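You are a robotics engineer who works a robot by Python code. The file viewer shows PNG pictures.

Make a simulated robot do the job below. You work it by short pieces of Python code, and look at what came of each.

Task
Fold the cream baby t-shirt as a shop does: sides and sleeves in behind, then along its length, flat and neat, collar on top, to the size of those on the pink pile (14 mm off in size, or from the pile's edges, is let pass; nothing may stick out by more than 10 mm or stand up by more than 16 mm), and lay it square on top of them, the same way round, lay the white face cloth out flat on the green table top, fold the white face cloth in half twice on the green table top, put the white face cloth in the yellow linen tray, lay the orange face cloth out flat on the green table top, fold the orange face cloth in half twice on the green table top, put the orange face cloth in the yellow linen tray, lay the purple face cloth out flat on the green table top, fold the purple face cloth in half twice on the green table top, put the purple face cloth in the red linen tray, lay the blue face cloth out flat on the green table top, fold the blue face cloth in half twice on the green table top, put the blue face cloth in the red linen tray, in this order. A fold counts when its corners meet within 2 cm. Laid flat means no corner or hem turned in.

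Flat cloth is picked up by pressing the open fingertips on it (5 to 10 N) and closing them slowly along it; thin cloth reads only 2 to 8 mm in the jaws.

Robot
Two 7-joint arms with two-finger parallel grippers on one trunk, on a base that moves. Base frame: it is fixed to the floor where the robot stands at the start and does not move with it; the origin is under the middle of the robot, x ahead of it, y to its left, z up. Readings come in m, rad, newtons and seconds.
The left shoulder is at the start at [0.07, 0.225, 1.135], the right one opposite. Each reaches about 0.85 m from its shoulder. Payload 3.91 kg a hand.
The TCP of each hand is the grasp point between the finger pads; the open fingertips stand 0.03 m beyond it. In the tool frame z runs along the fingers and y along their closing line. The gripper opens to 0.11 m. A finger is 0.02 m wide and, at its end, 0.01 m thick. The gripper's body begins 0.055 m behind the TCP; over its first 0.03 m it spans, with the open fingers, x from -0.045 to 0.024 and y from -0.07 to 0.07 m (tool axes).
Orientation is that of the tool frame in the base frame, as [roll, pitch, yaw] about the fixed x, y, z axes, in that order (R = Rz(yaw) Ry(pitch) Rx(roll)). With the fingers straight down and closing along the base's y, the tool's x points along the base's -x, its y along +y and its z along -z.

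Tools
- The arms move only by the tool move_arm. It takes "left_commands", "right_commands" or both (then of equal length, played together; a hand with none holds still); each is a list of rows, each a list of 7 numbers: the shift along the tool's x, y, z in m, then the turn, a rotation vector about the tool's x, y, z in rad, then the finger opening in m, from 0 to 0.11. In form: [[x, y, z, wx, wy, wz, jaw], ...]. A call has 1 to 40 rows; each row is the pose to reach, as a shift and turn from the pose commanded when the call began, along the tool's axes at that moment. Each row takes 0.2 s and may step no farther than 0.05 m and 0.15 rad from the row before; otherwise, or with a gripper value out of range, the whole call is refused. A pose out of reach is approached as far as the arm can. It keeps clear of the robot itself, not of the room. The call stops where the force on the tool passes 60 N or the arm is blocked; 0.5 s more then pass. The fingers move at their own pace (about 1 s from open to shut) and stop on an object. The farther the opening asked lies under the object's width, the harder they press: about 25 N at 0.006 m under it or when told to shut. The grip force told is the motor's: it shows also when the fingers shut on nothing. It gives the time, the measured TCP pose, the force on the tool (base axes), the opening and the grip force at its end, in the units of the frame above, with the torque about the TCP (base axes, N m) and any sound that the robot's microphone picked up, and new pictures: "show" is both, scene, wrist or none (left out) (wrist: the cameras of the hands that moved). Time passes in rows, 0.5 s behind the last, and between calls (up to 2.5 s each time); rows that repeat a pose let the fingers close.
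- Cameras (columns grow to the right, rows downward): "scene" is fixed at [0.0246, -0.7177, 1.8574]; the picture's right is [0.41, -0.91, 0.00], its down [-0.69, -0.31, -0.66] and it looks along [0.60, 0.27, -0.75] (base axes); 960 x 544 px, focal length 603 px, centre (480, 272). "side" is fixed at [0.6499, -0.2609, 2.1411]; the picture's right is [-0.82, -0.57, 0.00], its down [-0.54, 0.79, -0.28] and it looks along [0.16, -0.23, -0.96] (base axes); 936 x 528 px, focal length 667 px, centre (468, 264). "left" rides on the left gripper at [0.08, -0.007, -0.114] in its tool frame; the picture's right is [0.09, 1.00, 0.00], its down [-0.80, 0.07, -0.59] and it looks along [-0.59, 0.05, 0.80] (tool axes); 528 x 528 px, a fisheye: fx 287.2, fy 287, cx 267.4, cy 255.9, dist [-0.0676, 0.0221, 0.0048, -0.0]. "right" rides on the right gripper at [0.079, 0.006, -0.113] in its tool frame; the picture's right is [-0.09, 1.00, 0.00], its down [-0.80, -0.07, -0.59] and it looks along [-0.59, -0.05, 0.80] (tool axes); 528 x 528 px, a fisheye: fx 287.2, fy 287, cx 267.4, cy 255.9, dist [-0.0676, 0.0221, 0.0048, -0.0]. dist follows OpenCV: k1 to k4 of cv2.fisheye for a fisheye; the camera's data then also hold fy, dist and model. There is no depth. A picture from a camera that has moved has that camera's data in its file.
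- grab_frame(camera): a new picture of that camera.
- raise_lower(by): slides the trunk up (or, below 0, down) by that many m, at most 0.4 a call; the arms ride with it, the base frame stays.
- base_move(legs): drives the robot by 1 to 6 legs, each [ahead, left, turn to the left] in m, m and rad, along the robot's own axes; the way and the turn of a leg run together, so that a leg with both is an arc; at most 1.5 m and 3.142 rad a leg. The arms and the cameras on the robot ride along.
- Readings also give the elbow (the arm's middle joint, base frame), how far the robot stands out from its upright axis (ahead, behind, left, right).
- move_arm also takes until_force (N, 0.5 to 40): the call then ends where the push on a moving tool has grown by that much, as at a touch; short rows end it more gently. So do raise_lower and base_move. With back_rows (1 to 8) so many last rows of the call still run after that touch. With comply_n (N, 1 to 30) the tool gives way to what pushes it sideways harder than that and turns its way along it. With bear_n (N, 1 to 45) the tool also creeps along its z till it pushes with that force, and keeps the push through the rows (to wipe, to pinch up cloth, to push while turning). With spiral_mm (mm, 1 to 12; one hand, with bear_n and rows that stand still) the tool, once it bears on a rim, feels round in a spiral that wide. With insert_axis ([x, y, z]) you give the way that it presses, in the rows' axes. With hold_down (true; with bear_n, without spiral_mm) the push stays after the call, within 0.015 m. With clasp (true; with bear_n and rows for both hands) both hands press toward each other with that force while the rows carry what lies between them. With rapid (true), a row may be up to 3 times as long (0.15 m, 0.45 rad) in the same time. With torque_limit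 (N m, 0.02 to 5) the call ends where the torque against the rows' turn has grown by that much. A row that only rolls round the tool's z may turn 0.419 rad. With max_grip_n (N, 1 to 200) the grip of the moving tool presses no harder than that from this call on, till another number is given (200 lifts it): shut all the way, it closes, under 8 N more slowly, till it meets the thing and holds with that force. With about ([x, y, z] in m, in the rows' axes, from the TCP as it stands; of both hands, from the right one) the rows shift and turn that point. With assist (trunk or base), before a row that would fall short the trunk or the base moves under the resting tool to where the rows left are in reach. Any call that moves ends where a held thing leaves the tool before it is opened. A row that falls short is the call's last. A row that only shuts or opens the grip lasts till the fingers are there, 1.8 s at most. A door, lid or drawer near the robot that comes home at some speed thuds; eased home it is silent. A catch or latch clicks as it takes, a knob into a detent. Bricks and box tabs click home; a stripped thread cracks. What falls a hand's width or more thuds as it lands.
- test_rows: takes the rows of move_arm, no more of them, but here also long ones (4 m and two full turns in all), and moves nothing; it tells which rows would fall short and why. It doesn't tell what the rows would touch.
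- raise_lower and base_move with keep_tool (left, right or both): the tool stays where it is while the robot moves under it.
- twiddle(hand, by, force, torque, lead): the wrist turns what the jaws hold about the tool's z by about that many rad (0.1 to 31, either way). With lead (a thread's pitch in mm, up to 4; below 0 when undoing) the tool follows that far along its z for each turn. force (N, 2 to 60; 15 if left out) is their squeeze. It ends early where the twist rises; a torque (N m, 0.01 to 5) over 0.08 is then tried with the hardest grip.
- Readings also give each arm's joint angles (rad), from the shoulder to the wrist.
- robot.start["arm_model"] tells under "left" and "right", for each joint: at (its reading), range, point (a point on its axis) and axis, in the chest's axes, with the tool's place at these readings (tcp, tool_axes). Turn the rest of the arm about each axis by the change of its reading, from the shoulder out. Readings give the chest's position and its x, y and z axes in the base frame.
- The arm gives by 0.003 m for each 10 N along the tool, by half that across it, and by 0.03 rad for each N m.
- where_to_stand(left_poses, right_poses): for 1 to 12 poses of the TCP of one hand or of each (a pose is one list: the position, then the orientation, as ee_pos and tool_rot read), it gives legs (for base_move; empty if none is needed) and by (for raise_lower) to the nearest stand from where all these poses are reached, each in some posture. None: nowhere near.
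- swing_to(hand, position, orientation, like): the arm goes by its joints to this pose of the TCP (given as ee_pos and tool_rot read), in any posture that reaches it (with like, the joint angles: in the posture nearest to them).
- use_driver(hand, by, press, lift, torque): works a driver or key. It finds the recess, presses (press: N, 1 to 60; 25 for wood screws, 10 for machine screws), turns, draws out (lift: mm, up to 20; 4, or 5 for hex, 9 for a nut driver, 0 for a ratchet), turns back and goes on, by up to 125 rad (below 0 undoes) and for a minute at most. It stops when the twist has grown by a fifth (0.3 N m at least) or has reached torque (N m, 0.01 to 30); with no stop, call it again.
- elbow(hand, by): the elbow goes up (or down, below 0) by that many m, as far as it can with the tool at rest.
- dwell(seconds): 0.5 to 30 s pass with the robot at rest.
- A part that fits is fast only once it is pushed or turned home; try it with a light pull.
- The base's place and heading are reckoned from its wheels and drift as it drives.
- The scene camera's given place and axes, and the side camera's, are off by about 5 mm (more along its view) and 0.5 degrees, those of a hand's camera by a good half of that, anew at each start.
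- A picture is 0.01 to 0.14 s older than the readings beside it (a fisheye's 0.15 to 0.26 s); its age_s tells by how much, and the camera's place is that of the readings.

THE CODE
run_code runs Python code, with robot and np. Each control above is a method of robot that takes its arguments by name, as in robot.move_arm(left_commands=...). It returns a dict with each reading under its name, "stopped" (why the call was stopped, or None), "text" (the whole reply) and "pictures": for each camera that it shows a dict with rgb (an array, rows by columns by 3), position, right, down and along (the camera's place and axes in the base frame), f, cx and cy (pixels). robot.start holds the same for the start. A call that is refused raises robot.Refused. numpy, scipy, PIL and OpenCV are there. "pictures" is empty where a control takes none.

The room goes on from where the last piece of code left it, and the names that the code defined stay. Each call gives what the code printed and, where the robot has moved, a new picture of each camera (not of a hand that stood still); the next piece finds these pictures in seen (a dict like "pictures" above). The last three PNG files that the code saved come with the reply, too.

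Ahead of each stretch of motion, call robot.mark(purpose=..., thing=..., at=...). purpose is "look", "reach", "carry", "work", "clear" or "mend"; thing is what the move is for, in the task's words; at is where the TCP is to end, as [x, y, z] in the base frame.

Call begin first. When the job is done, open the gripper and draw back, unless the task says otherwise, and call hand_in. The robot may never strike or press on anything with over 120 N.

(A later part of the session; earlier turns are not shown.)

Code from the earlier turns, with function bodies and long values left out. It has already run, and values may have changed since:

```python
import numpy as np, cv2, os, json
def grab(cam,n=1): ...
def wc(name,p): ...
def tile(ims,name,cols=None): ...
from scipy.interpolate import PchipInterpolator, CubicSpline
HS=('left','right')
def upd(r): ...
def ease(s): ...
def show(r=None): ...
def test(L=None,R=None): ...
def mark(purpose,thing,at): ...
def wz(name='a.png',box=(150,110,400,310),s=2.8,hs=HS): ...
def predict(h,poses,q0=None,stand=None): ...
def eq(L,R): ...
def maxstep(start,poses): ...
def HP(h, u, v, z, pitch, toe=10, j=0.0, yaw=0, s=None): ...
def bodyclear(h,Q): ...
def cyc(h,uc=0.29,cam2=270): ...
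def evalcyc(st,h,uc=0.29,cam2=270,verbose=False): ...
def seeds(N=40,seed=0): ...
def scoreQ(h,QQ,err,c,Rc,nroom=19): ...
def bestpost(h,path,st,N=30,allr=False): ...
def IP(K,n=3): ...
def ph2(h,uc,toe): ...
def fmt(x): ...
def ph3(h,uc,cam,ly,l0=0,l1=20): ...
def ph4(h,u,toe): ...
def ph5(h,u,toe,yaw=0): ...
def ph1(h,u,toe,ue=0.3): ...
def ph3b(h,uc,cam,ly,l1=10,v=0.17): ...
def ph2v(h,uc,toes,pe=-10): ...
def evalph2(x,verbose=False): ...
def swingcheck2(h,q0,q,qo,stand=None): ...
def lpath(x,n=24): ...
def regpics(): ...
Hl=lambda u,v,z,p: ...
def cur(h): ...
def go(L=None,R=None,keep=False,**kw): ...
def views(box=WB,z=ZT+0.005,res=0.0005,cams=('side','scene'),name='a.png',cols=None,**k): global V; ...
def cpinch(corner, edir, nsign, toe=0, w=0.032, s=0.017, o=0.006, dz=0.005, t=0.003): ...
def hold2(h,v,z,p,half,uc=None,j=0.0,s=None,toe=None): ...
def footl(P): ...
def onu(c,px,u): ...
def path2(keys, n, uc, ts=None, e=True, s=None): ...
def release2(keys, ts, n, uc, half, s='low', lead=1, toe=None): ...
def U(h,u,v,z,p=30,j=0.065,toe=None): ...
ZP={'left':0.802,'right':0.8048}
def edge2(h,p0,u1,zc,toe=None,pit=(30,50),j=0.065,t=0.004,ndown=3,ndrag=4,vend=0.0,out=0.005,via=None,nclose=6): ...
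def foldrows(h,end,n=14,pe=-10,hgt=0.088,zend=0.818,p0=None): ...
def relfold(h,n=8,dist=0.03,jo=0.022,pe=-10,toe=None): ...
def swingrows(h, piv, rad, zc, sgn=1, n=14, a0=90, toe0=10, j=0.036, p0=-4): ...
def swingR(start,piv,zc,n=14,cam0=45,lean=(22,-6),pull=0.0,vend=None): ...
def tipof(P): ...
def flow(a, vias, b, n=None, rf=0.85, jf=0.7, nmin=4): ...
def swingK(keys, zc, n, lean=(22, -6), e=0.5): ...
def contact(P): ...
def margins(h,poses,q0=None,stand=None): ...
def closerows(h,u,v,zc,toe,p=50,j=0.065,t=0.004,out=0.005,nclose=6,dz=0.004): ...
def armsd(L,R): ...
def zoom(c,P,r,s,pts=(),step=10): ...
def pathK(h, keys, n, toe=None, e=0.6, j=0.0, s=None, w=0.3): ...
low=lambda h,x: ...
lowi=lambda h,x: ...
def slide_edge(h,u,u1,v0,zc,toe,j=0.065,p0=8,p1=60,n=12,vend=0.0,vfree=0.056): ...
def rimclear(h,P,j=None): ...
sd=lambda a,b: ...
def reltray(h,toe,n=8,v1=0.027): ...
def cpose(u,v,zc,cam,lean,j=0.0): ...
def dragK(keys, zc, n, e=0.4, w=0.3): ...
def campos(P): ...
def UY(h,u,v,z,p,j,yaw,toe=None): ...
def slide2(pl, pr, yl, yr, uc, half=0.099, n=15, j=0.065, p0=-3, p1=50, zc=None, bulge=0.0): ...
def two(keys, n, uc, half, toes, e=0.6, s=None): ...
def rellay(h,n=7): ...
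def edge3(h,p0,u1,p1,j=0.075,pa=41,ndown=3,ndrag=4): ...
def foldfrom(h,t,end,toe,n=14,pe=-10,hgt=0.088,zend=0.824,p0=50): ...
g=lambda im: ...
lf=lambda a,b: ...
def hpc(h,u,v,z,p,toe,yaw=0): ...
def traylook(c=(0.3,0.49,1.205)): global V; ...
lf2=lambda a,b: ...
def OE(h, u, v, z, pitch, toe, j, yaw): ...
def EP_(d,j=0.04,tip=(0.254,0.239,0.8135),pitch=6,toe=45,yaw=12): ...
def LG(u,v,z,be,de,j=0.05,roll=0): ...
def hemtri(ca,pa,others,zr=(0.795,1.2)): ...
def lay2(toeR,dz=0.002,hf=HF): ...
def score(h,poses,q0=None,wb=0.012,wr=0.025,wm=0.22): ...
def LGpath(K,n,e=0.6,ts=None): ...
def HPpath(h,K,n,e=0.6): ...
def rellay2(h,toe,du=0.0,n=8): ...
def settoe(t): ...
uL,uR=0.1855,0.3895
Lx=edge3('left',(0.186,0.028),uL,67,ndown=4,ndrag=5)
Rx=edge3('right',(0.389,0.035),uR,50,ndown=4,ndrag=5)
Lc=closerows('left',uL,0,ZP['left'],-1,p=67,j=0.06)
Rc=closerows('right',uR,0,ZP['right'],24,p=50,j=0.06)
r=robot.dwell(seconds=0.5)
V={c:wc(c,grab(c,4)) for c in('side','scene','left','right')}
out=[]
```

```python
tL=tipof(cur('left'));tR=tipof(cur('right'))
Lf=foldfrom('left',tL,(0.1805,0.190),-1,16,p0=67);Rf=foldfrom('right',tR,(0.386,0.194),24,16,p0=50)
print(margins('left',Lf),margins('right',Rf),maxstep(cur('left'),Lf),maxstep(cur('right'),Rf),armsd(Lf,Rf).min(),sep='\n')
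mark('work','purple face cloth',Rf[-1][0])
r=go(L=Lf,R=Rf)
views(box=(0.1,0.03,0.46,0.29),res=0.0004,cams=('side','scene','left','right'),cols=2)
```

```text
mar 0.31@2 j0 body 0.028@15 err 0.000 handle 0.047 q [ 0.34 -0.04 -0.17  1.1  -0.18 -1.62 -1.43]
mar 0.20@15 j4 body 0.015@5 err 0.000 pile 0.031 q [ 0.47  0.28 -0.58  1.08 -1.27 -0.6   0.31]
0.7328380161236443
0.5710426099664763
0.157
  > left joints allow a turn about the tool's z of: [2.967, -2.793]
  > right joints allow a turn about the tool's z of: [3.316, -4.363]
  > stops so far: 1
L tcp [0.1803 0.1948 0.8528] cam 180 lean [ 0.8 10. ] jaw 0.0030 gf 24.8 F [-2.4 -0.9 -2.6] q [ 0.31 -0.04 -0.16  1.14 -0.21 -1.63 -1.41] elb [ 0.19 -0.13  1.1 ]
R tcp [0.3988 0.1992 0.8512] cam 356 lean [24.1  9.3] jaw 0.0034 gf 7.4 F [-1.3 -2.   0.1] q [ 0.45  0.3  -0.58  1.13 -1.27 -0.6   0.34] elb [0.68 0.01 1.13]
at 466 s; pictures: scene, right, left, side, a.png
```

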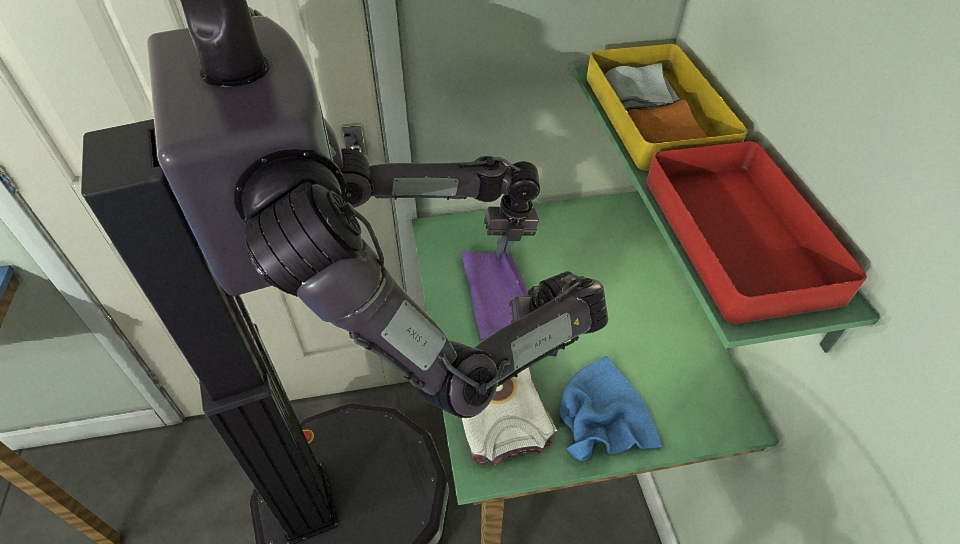

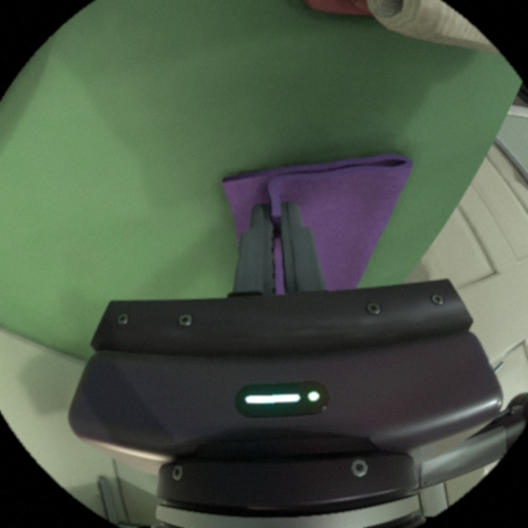

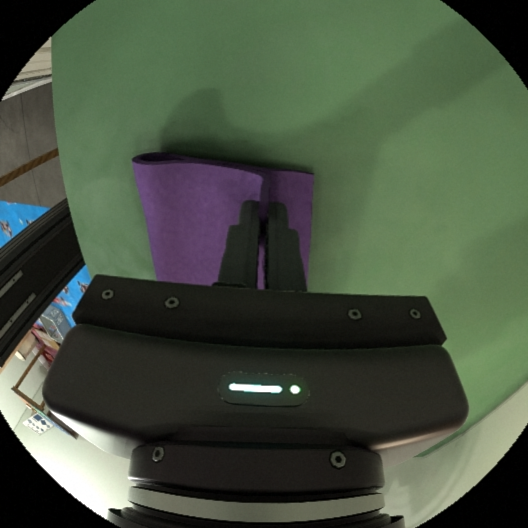

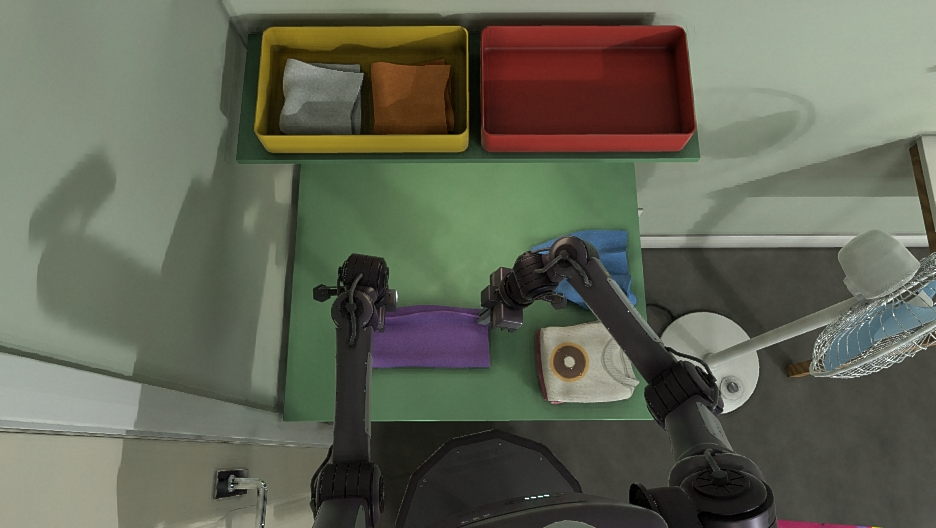

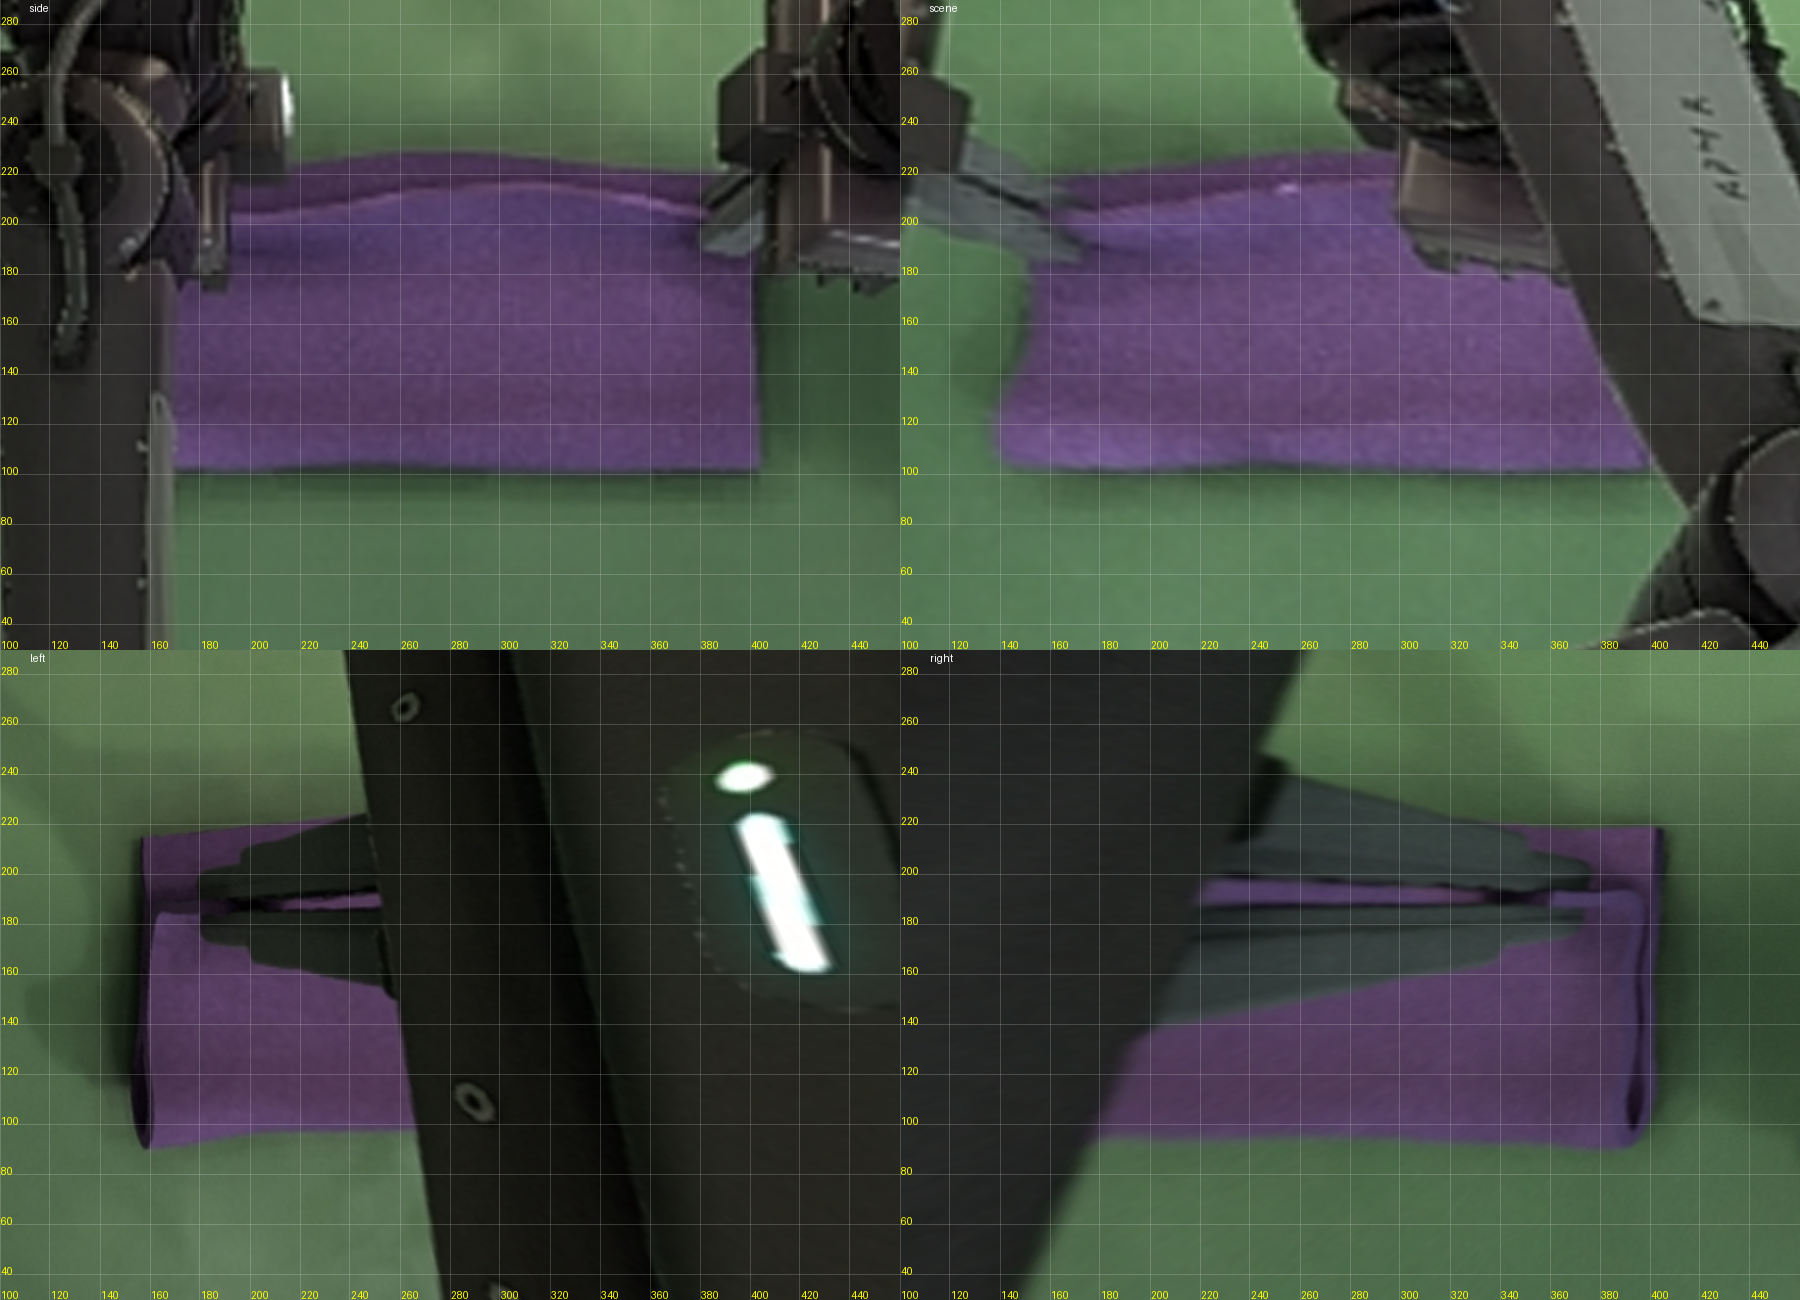

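```python
Lr=relfold('left',dist=0.034);Rr=relfold('right',dist=0.034)
print(margins('left',Lr),margins('right',Rr),sep='\n')
mark('clear','purple face cloth',Rr[-1][0])
r=go(L=Lr,R=Rr)
views(box=(0.1,0.03,0.46,0.29),z=0.806,res=0.0004,cams=('side','scene','left','right'),cols=2)
```

```text
mar 0.33@7 j1 body 0.028@7 err 0.000  q [ 0.46 -0.07 -0.16  1.02 -0.2  -1.67 -1.42]
mar 0.12@7 j4 body 0.046@5 err 0.000 pile 0.029 q [ 0.59  0.28 -0.58  1.01 -1.35 -0.57  0.36]
  > left joints allow a turn about the tool's z of: [2.793, -1.571]
  > right joints allow a turn about the tool's z of: [3.142, -4.538]
  > stops so far: 1
L tcp [0.1795 0.2343 0.8848] cam 180 lean [ 0.8 10.1] jaw 0.0260 gf 0.1 F [-2.5 -0.2 -1.8] q [ 0.45 -0.07 -0.14  1.05 -0.21 -1.67 -1.41] elb [ 0.19 -0.09  1.12]
R tcp [0.3982 0.2371 0.8843] cam 356 lean [24.   8.9] jaw 0.0255 gf 0.1 F [-0.2 -0.7  0.7] q [ 0.57  0.28 -0.57  1.05 -1.36 -0.6   0.38] elb [0.67 0.04 1.14]
at 468 s; pictures: scene, right, left, side, a.png
```

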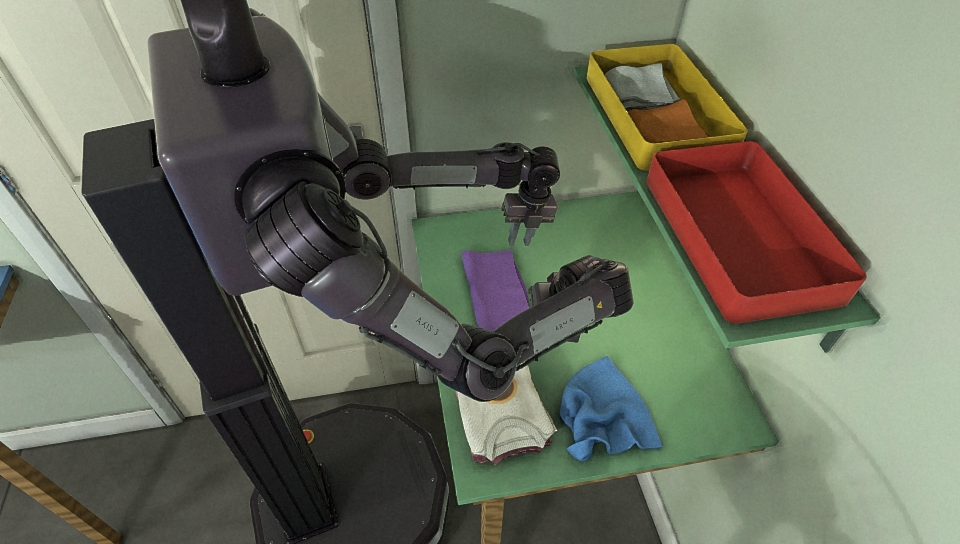

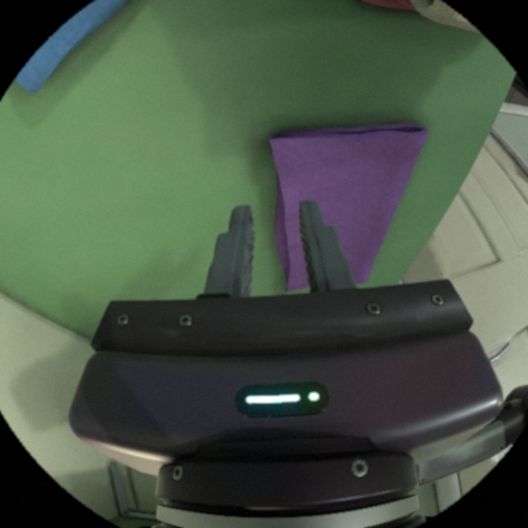

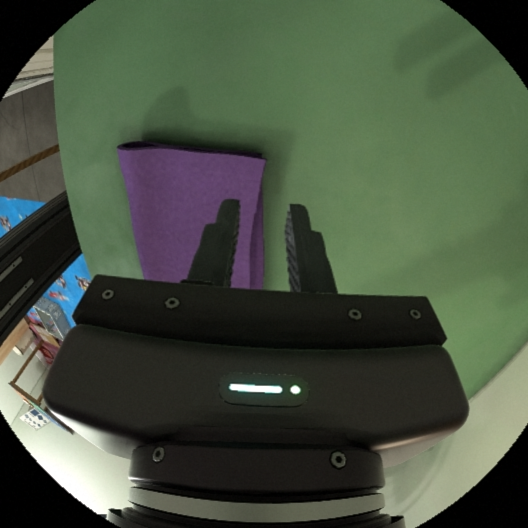

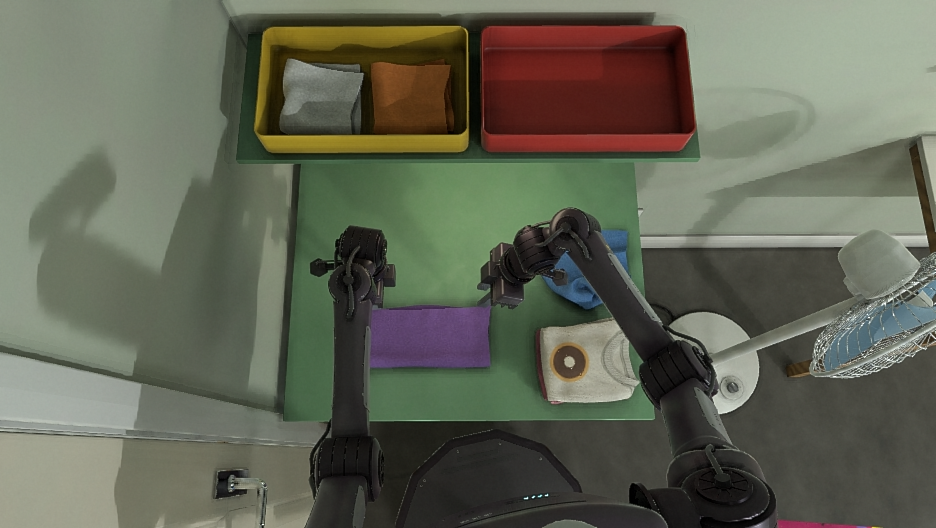

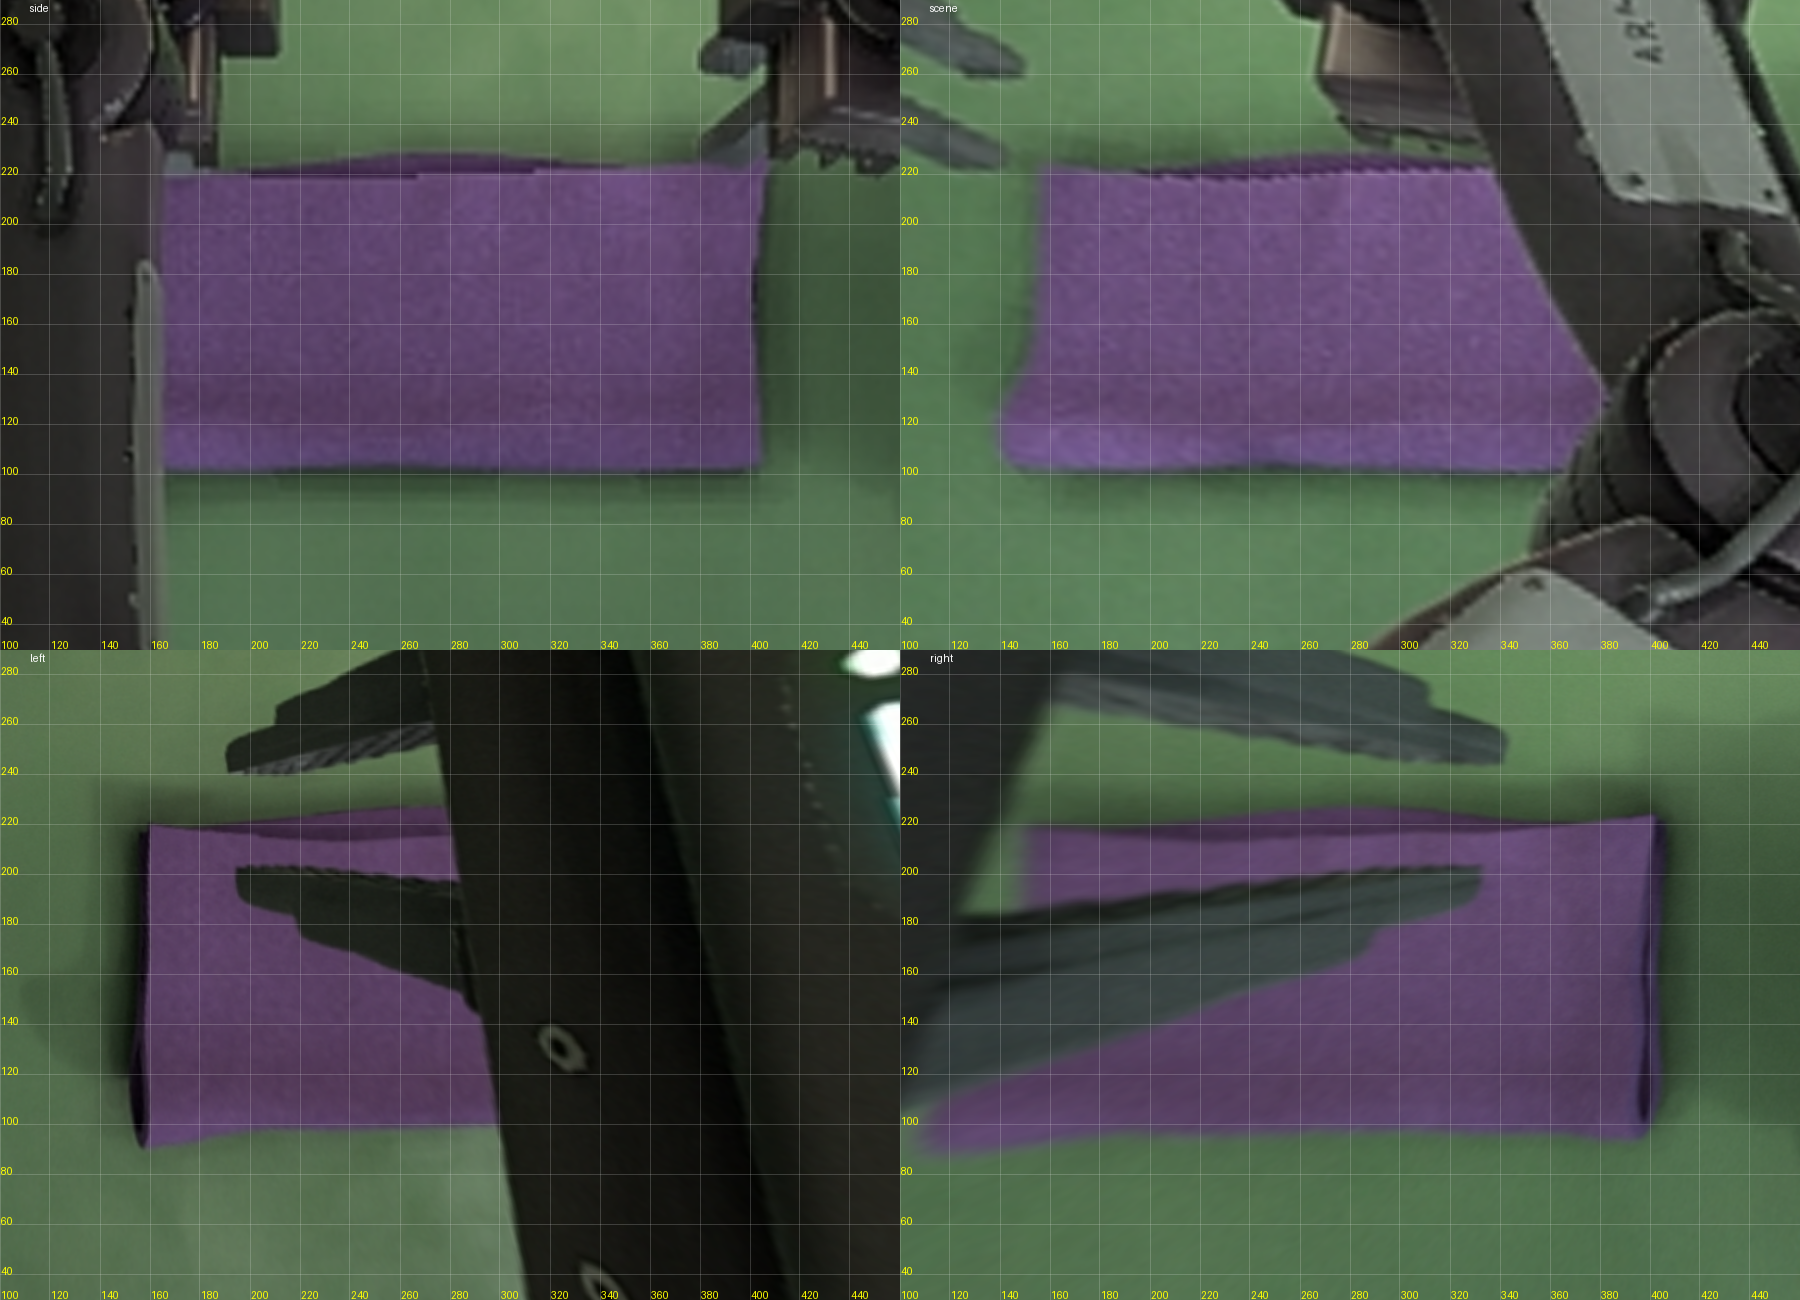

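```python
aR=cur('right');aL=cur('left')
u0,v0=0.388,0.162
P0=cpose(u0,v0,0.8055,45,(22,-6))
RA=flow(aR,[(u0-0.007,0.182,0.846)],P0)
SK=[(u0,v0,45),(0.381,0.113,26),(0.355,0.066,5),(0.305,0.027,-17),(0.247,0.011,-37),(0.214,0.011,-47)]
RS=swingK(SK,0.8055,15,e=0.4)
te=tipof(RS[-1])
def carry(h,u1,u2,toe,toe2=None):
    toe2=toe if toe2 is None else toe2
    K=[(-0.003,0.818,60),(0.012,0.85,57),(0.06,0.92,52),(0.185,1.08,49),(0.285,1.32,55),(0.40,1.37,54),(0.495,1.35,50),(0.531,1.30,44),(0.527,1.281,42),(0.49,1.265,36)]
    f=[0,0.0,0.1,0.45,0.85,1,1,1,1,1]
    A=pathK(h,[(u1+(u2-u1)*a,*k,toe+(toe2-toe)*a) for k,a in zip(K,f)],30,e=0.5)
    B=pathK(h,[(u2,*k,toe2) for k in[(0.49,1.265,36),(0.468,1.24,28),(0.452,1.207,22)]],6)
    return A,B
for toe in(10,16,24):
  for u1 in(0.22,0.28,0.34):
    W=U('right',0.40,0.16,0.92,10,0.065,toe);RW=flow(RS[-1],[te+[.006,0,.025],te+[.08,.025,.07]],W)
    RB=flow(W,[],U('right',0.205,0.15,0.83,8,0.065,toe));RE=slide_edge('right',0.205,u1,0.15,0.815+0.01*np.sin(np.radians(toe)),toe,n=15)
    A,B=carry('right',u1,0.46,toe)
    pre=RA+RS+RW+RB
    q1=predict('right',pre)[0][-1];q2=predict('right',RE,q1)[0][-1]
    print(toe,u1,margins('right',RE,q1),'|',margins('right',A+B,q2))
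```

```text
10 0.22 mar 0.00@14 j1 body -0.044@14 err 0.001  q [ 0.46 -0.4  -2.56  0.81  0.54 -1.51  0.44] | mar 0.00@21 j4 body -0.028@0 err 0.051 shelf 0.017 trays -0.020 q [ 1.39 -0.39  0.67  0.76  1.47 -0.91 -3.  ]
10 0.28 mar 0.00@13 j2 body -0.013@14 err 0.000  q [ 0.63 -0.3  -2.57  1.12  0.1  -1.65  0.93] | mar 0.00@16 j5 body 0.001@0 err 0.051 shelf 0.017 trays -0.020 q [ 1.39 -0.39  0.67  0.76  1.47 -0.91 -3.  ]
10 0.34 mar 0.00@12 j2 body 0.003@0 err 0.000  q [ 0.69 -0.2  -2.57  1.3  -0.21 -1.72  1.28] | mar 0.00@9 j4 body 0.009@29 err 0.051 shelf 0.017 trays -0.020 q [ 1.39 -0.39  0.67  0.76  1.47 -0.91 -3.  ]
16 0.22 mar 0.03@14 j2 body -0.050@14 err 0.000  q [ 0.33 -0.35 -2.53  0.7   1.05 -1.28 -0.03] | mar 0.00@29 j4 body -0.025@0 err 0.002 shelf 0.023 trays -0.020 q [ 1.05  0.05 -0.35  1.1   1.46 -2.01 -2.53]
16 0.28 mar 0.03@14 j2 body -0.028@14 err 0.000  q [ 0.31 -0.22 -2.53  0.82  1.39 -1.23 -0.31] | mar 0.00@0 j2 body -0.007@0 err 0.018 shelf 0.023 trays -0.020 q [ 1.05  0.05 -0.35  1.1   1.46 -2.01 -2.53]
16 0.34 mar 0.00@12 j4 body 0.014@0 err 0.001  q [ 0.07  0.06 -1.99  1.03  1.47 -0.61 -0.68] | mar 0.00@11 j4 body -0.030@7 err 0.016 shelf 0.023 trays -0.020 q [ 1.05  0.05 -0.35  1.1   1.46 -2.01 -2.53]
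24 0.22 mar 0.19@14 j1 body -0.031@14 err 0.000  q [ 0.14 -0.21 -2.11  0.72  1.24 -0.69 -0.44] | mar 0.09@15 j3 body -0.006@0 err 0.000 shelf 0.023 trays -0.020 q [ 0.85 -0.21  0.27  1.41  0.16 -1.81 -1.69]
24 0.28 mar 0.16@14 j4 body 0.019@14 err 0.000  q [ 0.06  0.01 -1.92  0.98  1.3  -0.47 -0.63] | mar 0.06@14 j3 body -0.035@16 err 0.000 shelf 0.023 trays -0.020 q [ 0.87 -0.24  0.37  1.41 -0.15 -1.81 -1.46]
24 0.34 mar 0.21@14 j4 body 0.023@0 err 0.000  q [-0.07  0.21 -1.7   1.18  1.25 -0.25 -0.75] | mar 0.02@18 j1 body -0.050@15 err 0.000 shelf 0.023 trays -0.020 q [ 0.93 -0.29  0.55  1.36 -0.66 -1.84 -1.09]
at 468 s; pictures: none, as the robot has not moved
```

```python
def swingL(keys,zc,n,e=0.4):
    K=np.array(keys,float);d=np.linalg.norm(np.diff(K[:,:2],axis=0),axis=1);ts=np.r_[0,np.cumsum(d)]/d.sum();s=np.arange(1,n+1)/n;s=e*ease(s)+(1-e)*s
    return [cpose(x[0],x[1],zc,x[2],x[3:5]) for x in PchipInterpolator(ts,K)(s)]
base=[(0.170,0.162,135),(0.177,0.113,154),(0.203,0.066,175),(0.253,0.027,197),(0.311,0.011,217),(0.344,0.011,227)]
for l0,l1 in[((0,-10),(-22,-10)),((0,-15),(-20,-20)),((2,-20),(-15,-25)),((-4,-6),(-25,-6)),((0,-6),(-18,-15)),((0,0),(-15,0))]:
    f=[0,0.05,0.2,0.5,0.85,1]
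    K=[(*b,l0[0]+(l1[0]-l0[0])*a,l0[1]+(l1[1]-l0[1])*a) for b,a in zip(base,f)]
    P0=cpose(K[0][0],K[0][1],0.8055,K[0][2],K[0][3:]);LA=flow(aL,[(0.174,0.182,0.846)],P0);LS=swingL(K,0.8055,15)
    print(l0,l1,len(LA),margins('left',LA),'|',margins('left',LA+LS),round(maxstep(P0,LS),2))
```

```text
(0, -10) (-22, -10) 9 mar 0.35@0 j1 body 0.028@0 err 0.000  q [ 0.06  0.17 -0.22  1.44 -0.56 -1.24 -1.79] | mar 0.07@23 j1 body -0.050@21 err 0.000  q [-0.6  -0.34 -0.09  1.83 -0.24 -1.18 -0.86] 1.0
(0, -15) (-20, -20) 9 mar 0.35@0 j1 body 0.028@0 err 0.000 handle 0.037 q [ 0.02  0.24 -0.28  1.5  -0.51 -1.14 -1.76] | mar 0.11@23 j1 body -0.041@22 err 0.000 handle 0.037 q [-0.69 -0.29 -0.12  1.86 -0.24 -0.94 -0.88] 1.0
(2, -20) (-15, -25) 10 mar 0.35@0 j1 body 0.028@0 err 0.000 handle 0.020 q [ 0.01  0.36 -0.42  1.55 -0.4  -1.04 -1.69] | mar 0.24@24 j1 body -0.020@24 err 0.000 handle 0.020 q [-0.72 -0.16 -0.26  1.88 -0.05 -0.8  -0.89] 1.0
(-4, -6) (-25, -6) 9 mar 0.34@0 j1 body 0.027@0 err 0.000  q [ 0.08  0.06 -0.07  1.38 -0.63 -1.33 -1.88] | mar 0.03@23 j1 body -0.050@19 err 0.000  q [-0.53 -0.37  0.01  1.79 -0.44 -1.28 -0.73] 0.99
(0, -6) (-18, -15) 9 mar 0.34@0 j1 body 0.028@0 err 0.000  q [ 0.1   0.12 -0.18  1.39 -0.59 -1.32 -1.82] | mar 0.13@23 j1 body -0.047@23 err 0.000  q [-0.65 -0.28 -0.19  1.86 -0.06 -1.05 -0.95] 0.99
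(0, 0) (-15, 0) 8 mar 0.34@0 j5 body 0.027@0 err 0.000  q [ 0.14  0.06 -0.13  1.32 -0.61 -1.44 -1.85] | mar 0.24@22 j1 body -0.015@22 err 0.000  q [-0.45 -0.16 -0.34  1.77  0.14 -1.37 -0.85] 0.98
at 468 s; pictures: none, as the robot has not moved
```

```python
baseR=[(0.170,0.162,-47),(0.177,0.113,-28),(0.203,0.066,-7),(0.253,0.027,15),(0.311,0.011,35),(0.344,0.011,45)]
for dc in(0,15,-15):
 for l0,l1 in[((22,-6),(22,-6)),((28,-10),(22,-14)),((30,-16),(24,-20))]:
    f=[0,0.15,0.35,0.6,0.85,1]
    K=[(b[0],b[1],b[2]+dc,l0[0]+(l1[0]-l0[0])*a,l0[1]+(l1[1]-l0[1])*a) for b,a in zip(baseR,f)]
    P0=cpose(K[0][0],K[0][1],0.8055,K[0][2],K[0][3:]);RA=flow(aR,[(0.25,0.19,0.865),(0.18,0.166,0.838)],P0);RS=swingL(K,0.8055,15)
    te=tipof(RS[-1]);RG=flow(RS[-1],[te+[0,-0.004,0.03],(0.357,-0.035,0.815)],U('right',0.357,0.001,0.8125,62,0.052))
    print(dc,l0,l1,len(RA),margins('right',RA),'|',margins('right',RA+RS),'|',len(RG),margins('right',RA+RS+RG))
```

```text
0 (22, -6) (22, -6) 8 mar 0.14@0 j4 body -0.003@7 err 0.000  q [ 0.46 -0.18 -0.83  0.87 -0.48 -0.85  0.77] | mar 0.14@0 j4 body -0.003@7 err 0.000  q [ 0.59  0.54 -1.64  1.77 -0.45 -0.78 -0.02] | 10 mar 0.00@30 j4 body -0.003@7 err 0.000  q [ 0.17  0.16 -2.16  1.09  1.47 -0.59 -0.55]
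0 (28, -10) (22, -14) 8 mar 0.15@0 j4 body 0.001@7 err 0.000  q [ 0.35 -0.12 -0.82  1.   -0.36 -0.77  0.65] | mar 0.15@0 j4 body 0.001@7 err 0.000  q [ 0.62  0.53 -1.8   1.8  -0.16 -0.9  -0.16] | 9 mar 0.00@29 j4 body 0.001@7 err 0.000  q [ 0.17  0.16 -2.16  1.09  1.46 -0.58 -0.55]
0 (30, -16) (24, -20) 8 mar 0.15@0 j4 body 0.001@7 err 0.000  q [ 0.29 -0.09 -0.88  1.07 -0.18 -0.72  0.55] | mar 0.15@0 j4 body 0.001@7 err 0.000 pile 0.049 q [ 0.63  0.52 -1.94  1.8   0.17 -0.92 -0.33] | 8 mar 0.00@28 j4 body 0.001@7 err 0.000 pile 0.049 q [ 0.17  0.16 -2.16  1.09  1.47 -0.59 -0.55]
15 (22, -6) (22, -6) 8 mar 0.14@0 j4 body 0.001@7 err 0.000  q [ 0.48 -0.17 -0.88  0.87 -0.52 -0.83  0.58] | mar 0.14@0 j4 body 0.001@7 err 0.000  q [ 0.64  0.54 -1.71  1.77 -0.44 -0.76 -0.23] | 11 mar 0.02@31 j4 body 0.001@7 err 0.000  q [ 0.14  0.17 -2.1   1.1   1.44 -0.53 -0.58]
15 (28, -10) (22, -14) 8 mar 0.15@0 j4 body 0.007@7 err 0.000  q [ 0.38 -0.1  -0.88  1.   -0.39 -0.75  0.47] | mar 0.15@0 j4 body 0.007@7 err 0.000  q [ 0.68  0.53 -1.86  1.8  -0.17 -0.88 -0.35] | 10 mar 0.00@30 j4 body 0.007@7 err 0.000  q [ 0.17  0.16 -2.16  1.09  1.47 -0.59 -0.55]
15 (30, -16) (24, -20) 8 mar 0.16@0 j4 body 0.009@7 err 0.000  q [ 0.32 -0.06 -0.93  1.07 -0.21 -0.71  0.37] | mar 0.16@0 j4 body 0.009@7 err 0.000  q [ 0.71  0.52 -2.01  1.8   0.14 -0.92 -0.5 ] | 10 mar 0.00@28 j4 body 0.009@7 err 0.000  q [ 0.17  0.16 -2.16  1.09  1.47 -0.59 -0.55]
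-15 (22, -6) (22, -6) 11 mar 0.13@0 j4 body -0.006@10 err 0.000  q [ 0.44 -0.2  -0.79  0.87 -0.45 -0.87  0.97] | mar 0.13@0 j4 body -0.006@10 err 0.000 pile 0.040 q [ 0.54  0.55 -1.58  1.76 -0.46 -0.78  0.19] | 9 mar 0.00@31 j4 body -0.006@10 err 0.000 pile 0.040 q [ 0.17  0.16 -2.16  1.09  1.47 -0.59 -0.55]
-15 (28, -10) (22, -14) 11 mar 0.13@0 j4 body -0.005@10 err 0.000  q [ 0.33 -0.14 -0.78  1.   -0.34 -0.79  0.84] | mar 0.13@0 j4 body -0.005@10 err 0.000 pile 0.041 q [ 0.56  0.54 -1.74  1.79 -0.15 -0.9   0.05] | 8 mar 0.00@30 j4 body -0.005@10 err 0.000 pile 0.041 q [ 0.17  0.16 -2.16  1.09  1.47 -0.59 -0.55]
-15 (30, -16) (24, -20) 11 mar 0.14@0 j4 body -0.005@10 err 0.000  q [ 0.26 -0.12 -0.83  1.07 -0.16 -0.73  0.73] | mar 0.14@0 j4 body -0.005@10 err 0.000 pile 0.038 q [ 0.57  0.53 -1.88  1.79  0.19 -0.92 -0.15] | 7 mar 0.00@29 j4 body -0.005@10 err 0.000 pile 0.038 q [ 0.17  0.16 -2.16  1.09  1.47 -0.59 -0.55]
at 468 s; pictures: none, as the robot has not moved
```

```python
baseR=[(0.176,0.161,-32),(0.183,0.114,-13),(0.208,0.068,8),(0.256,0.031,30),(0.311,0.016,50),(0.342,0.016,60)]
l0,l1=(28,-10),(24,-12);f=[0,0.15,0.35,0.6,0.85,1]
KS=[(*b,l0[0]+(l1[0]-l0[0])*a,l0[1]+(l1[1]-l0[1])*a) for b,a in zip(baseR,f)]
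P0=cpose(KS[0][0],KS[0][1],0.8055,KS[0][2],KS[0][3:]);RA=flow(aR,[(0.27,0.19,0.862),(0.178,0.164,0.836)],P0,n=13,jf=0.6);RS=swingL(KS,0.8055,15)
WL=HP('left',0.165,0.05,0.99,40,-1,0.05)
LA=flow(aL,[(0.172,0.16,0.93)],WL,n=10)
Lx,Rx=eq(LA,RA+RS)
print(margins('left',LA),margins('right',RA+RS),maxstep(aR,RA+RS),maxstep(aL,LA),armsd(Lx,Rx),sep='\n')
```

```text
mar 0.07@9 j3 body 0.027@0 err 0.000  q [-0.83  0.21 -0.01  2.45 -0.19 -0.9  -1.37]
mar 0.13@0 j4 body 0.010@12 err 0.000  q [ 0.64  0.56 -1.8   1.79 -0.19 -0.81 -0.38]
0.9604442037922312
0.8785111558513786
[0.154 0.143 0.13  0.118 0.107 0.095 0.078 0.064 0.057 0.055 0.052 0.058 0.063 0.057 0.053 0.051 0.049 0.05  0.056 0.061 0.063 0.071 0.081 0.094 0.108 0.121 0.133 0.144]
at 468 s; pictures: none, as the robot has not moved
```

```python
for w in[(0.15,0.05,0.94,45),(0.15,0.03,0.92,48),(0.14,0.09,0.98,42),(0.15,0.0,0.90,50),(0.135,0.12,1.0,38)]:
    WL=HP('left',*w,-1,0.05);LA=flow(aL,[(0.165,0.16,0.92)],WL,n=11)
    Lx,Rx=eq(LA,RA+RS);print(w,margins('left',LA),round(maxstep(aL,LA),2),armsd(Lx,Rx).min())
```

```text
(0.15, 0.05, 0.94, 45) mar 0.24@10 j3 body 0.027@0 err 0.000 handle 0.026 q [-0.85  0.22  0.01  2.28 -0.15 -0.61 -1.41] 0.88 0.023
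(0.15, 0.03, 0.92, 48) mar 0.22@10 j0 body 0.027@0 err 0.000 handle 0.005 q [-0.93  0.26 -0.01  2.22 -0.08 -0.43 -1.43] 0.93 0.024
(0.14, 0.09, 0.98, 42) mar 0.19@10 j3 body 0.027@0 err 0.000  q [-0.66  0.08  0.11  2.32 -0.4  -0.9  -1.35] 0.83 0.034
(0.15, 0.0, 0.9, 50) mar 0.13@10 j0 body 0.027@0 err 0.000 handle 0.001 q [-1.02  0.25 -0.    2.17 -0.06 -0.26 -1.45] 0.96 0.037
(0.135, 0.12, 1.0, 38) mar 0.23@10 j3 body 0.002@10 err 0.000 wall 0.050 q [-0.45 -0.14  0.19  2.29 -0.56 -1.15 -1.43] 0.77 0.04
at 468 s; pictures: none, as the robot has not moved
```

```python
WL=HP('left',0.152,0.088,0.992,42,-1,0.05);LA=flow(aL,[(0.167,0.17,0.925)],WL,n=11)
Lx,Rx=eq(LA,RA+RS);print(margins('left',LA),round(maxstep(aL,LA),2),armsd(Lx,Rx).min())
Lx,Rx=eq(LA,RA);print(test(Lx,Rx))
mark('reach','purple face cloth',RA[-1][0])
r=go(L=Lx,R=Rx,keep=True)
wz(hs=('right',),box=(100,60,450,320),s=3)
```

```text
mar 0.15@10 j3 body 0.027@0 err 0.000  q [-0.68  0.1   0.06  2.36 -0.33 -0.93 -1.37] 0.83 0.033
every row is in reach
  > left joints allow a turn about the tool's z of: [2.618, -0.349]
  > right joints allow a turn about the tool's z of: [0.349, -5.236]
  > stops so far: 1
L tcp [0.1532 0.0673 1.0147] cam 181 lean [  1.1 -41.9] jaw 0.0502 gf 0.0 F [-1.1 -1.3 -4.1] q [-0.67  0.05  0.07  2.37 -0.34 -0.94 -1.42] elb [ 0.21 -0.41  1.13]
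R tcp [0.1802 0.1553 0.8372] cam 326 lean [27.9 -9.6] jaw 0.0000 gf 19.9 F [-1.5  0.4  4. ] q [ 0.4  -0.06 -0.92  1.03 -0.42 -0.74  0.55] elb [ 0.57 -0.03  1.11]
at 472 s; pictures: scene, right, left, side, a.png
```

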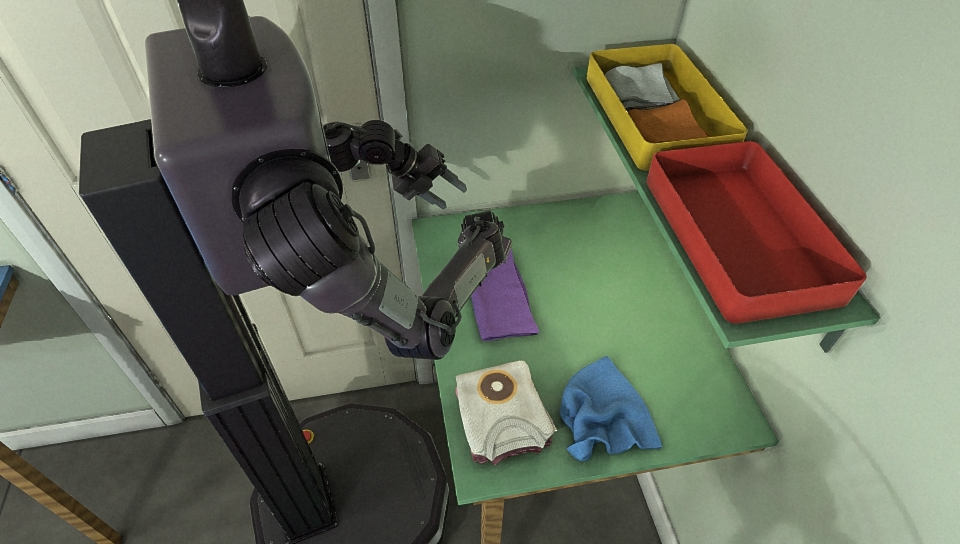

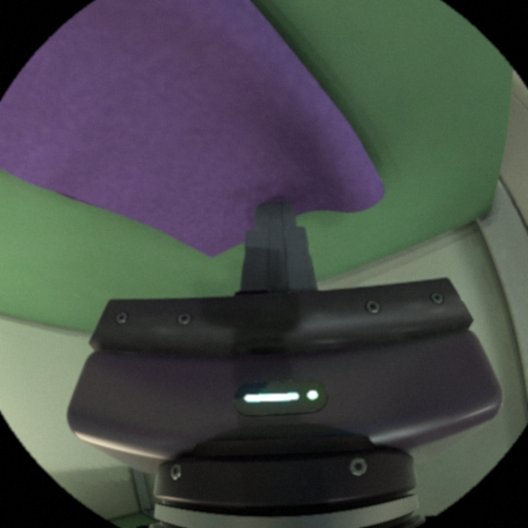

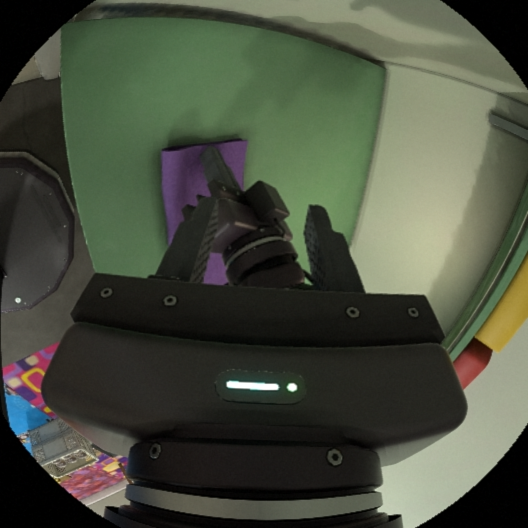

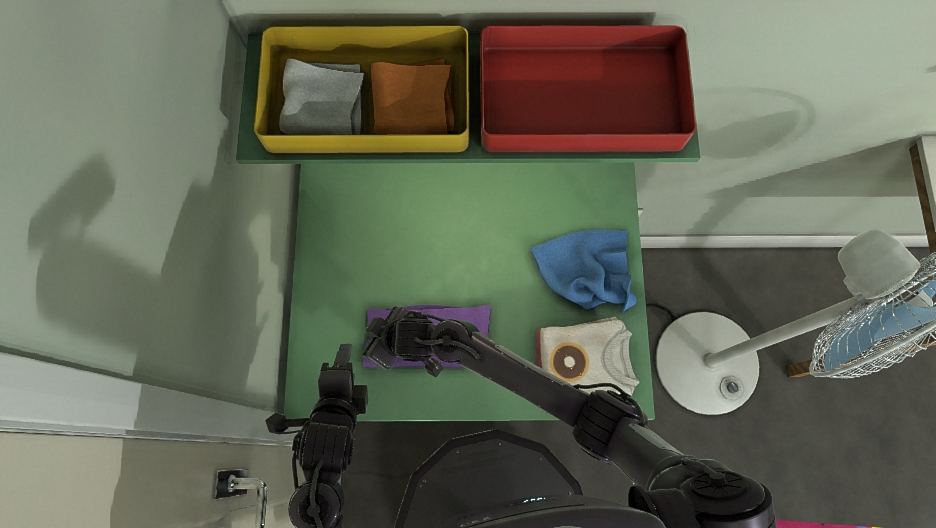

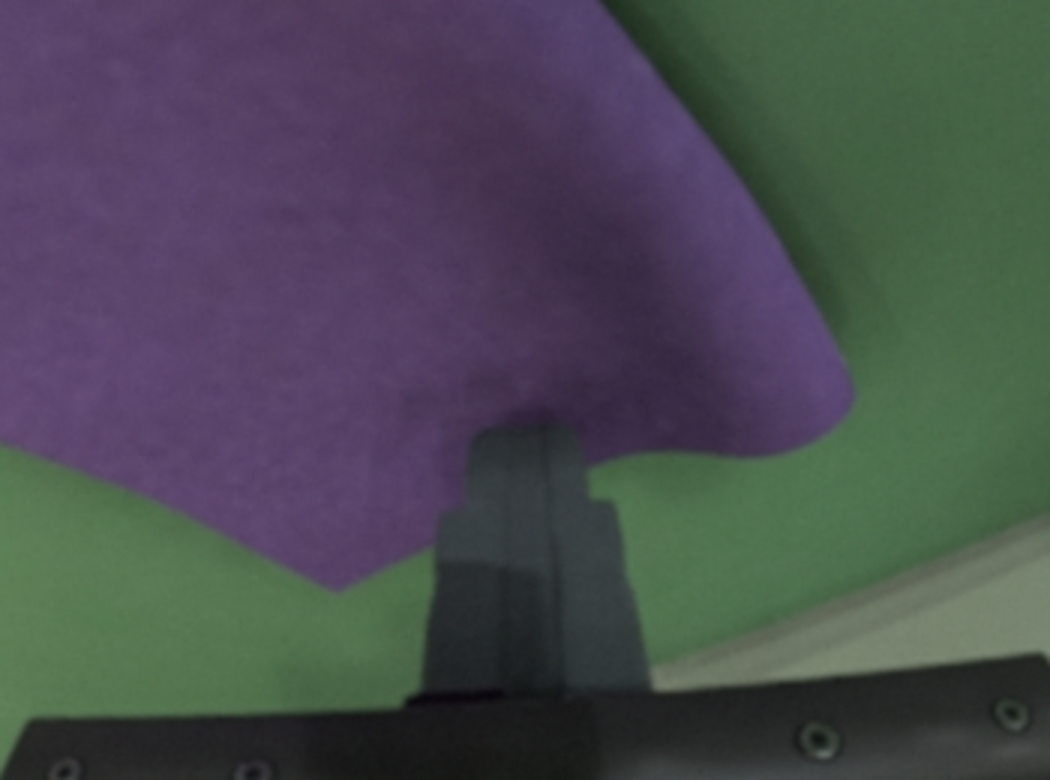

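```python
RS=swingL(KS,0.805,15)
mark('work','purple face cloth',RS[-1][0])
r=go(R=RS[:12],keep=True)
print(contact(RS[11]))
views(box=(0.14,-0.04,0.52,0.30),z=0.807,res=0.0005,cams=('side','scene','left'))
```

```text
> right joints allow a turn about the tool's z of: [3.665, -3.84]
  > stops so far: 1
L tcp [0.1536 0.0673 1.0148] cam 181 lean [  1.1 -41.9] jaw 0.0502 gf 0.1 F [-1.1 -2.  -3.6] q [-0.67  0.05  0.07  2.37 -0.34 -0.94 -1.42] elb [ 0.21 -0.41  1.13]
R tcp [0.3039 0.009  0.8371] cam 49 lean [ 24.8 -11.2] jaw 0.0000 gf 19.4 F [-2.6  0.6  5.5] q [ 0.59  0.44 -1.7   1.71 -0.24 -0.84 -0.17] elb [0.71 0.03 1.15]
[0.3019 0.0166 0.8052]
at 475 s; pictures: scene, right, side
```

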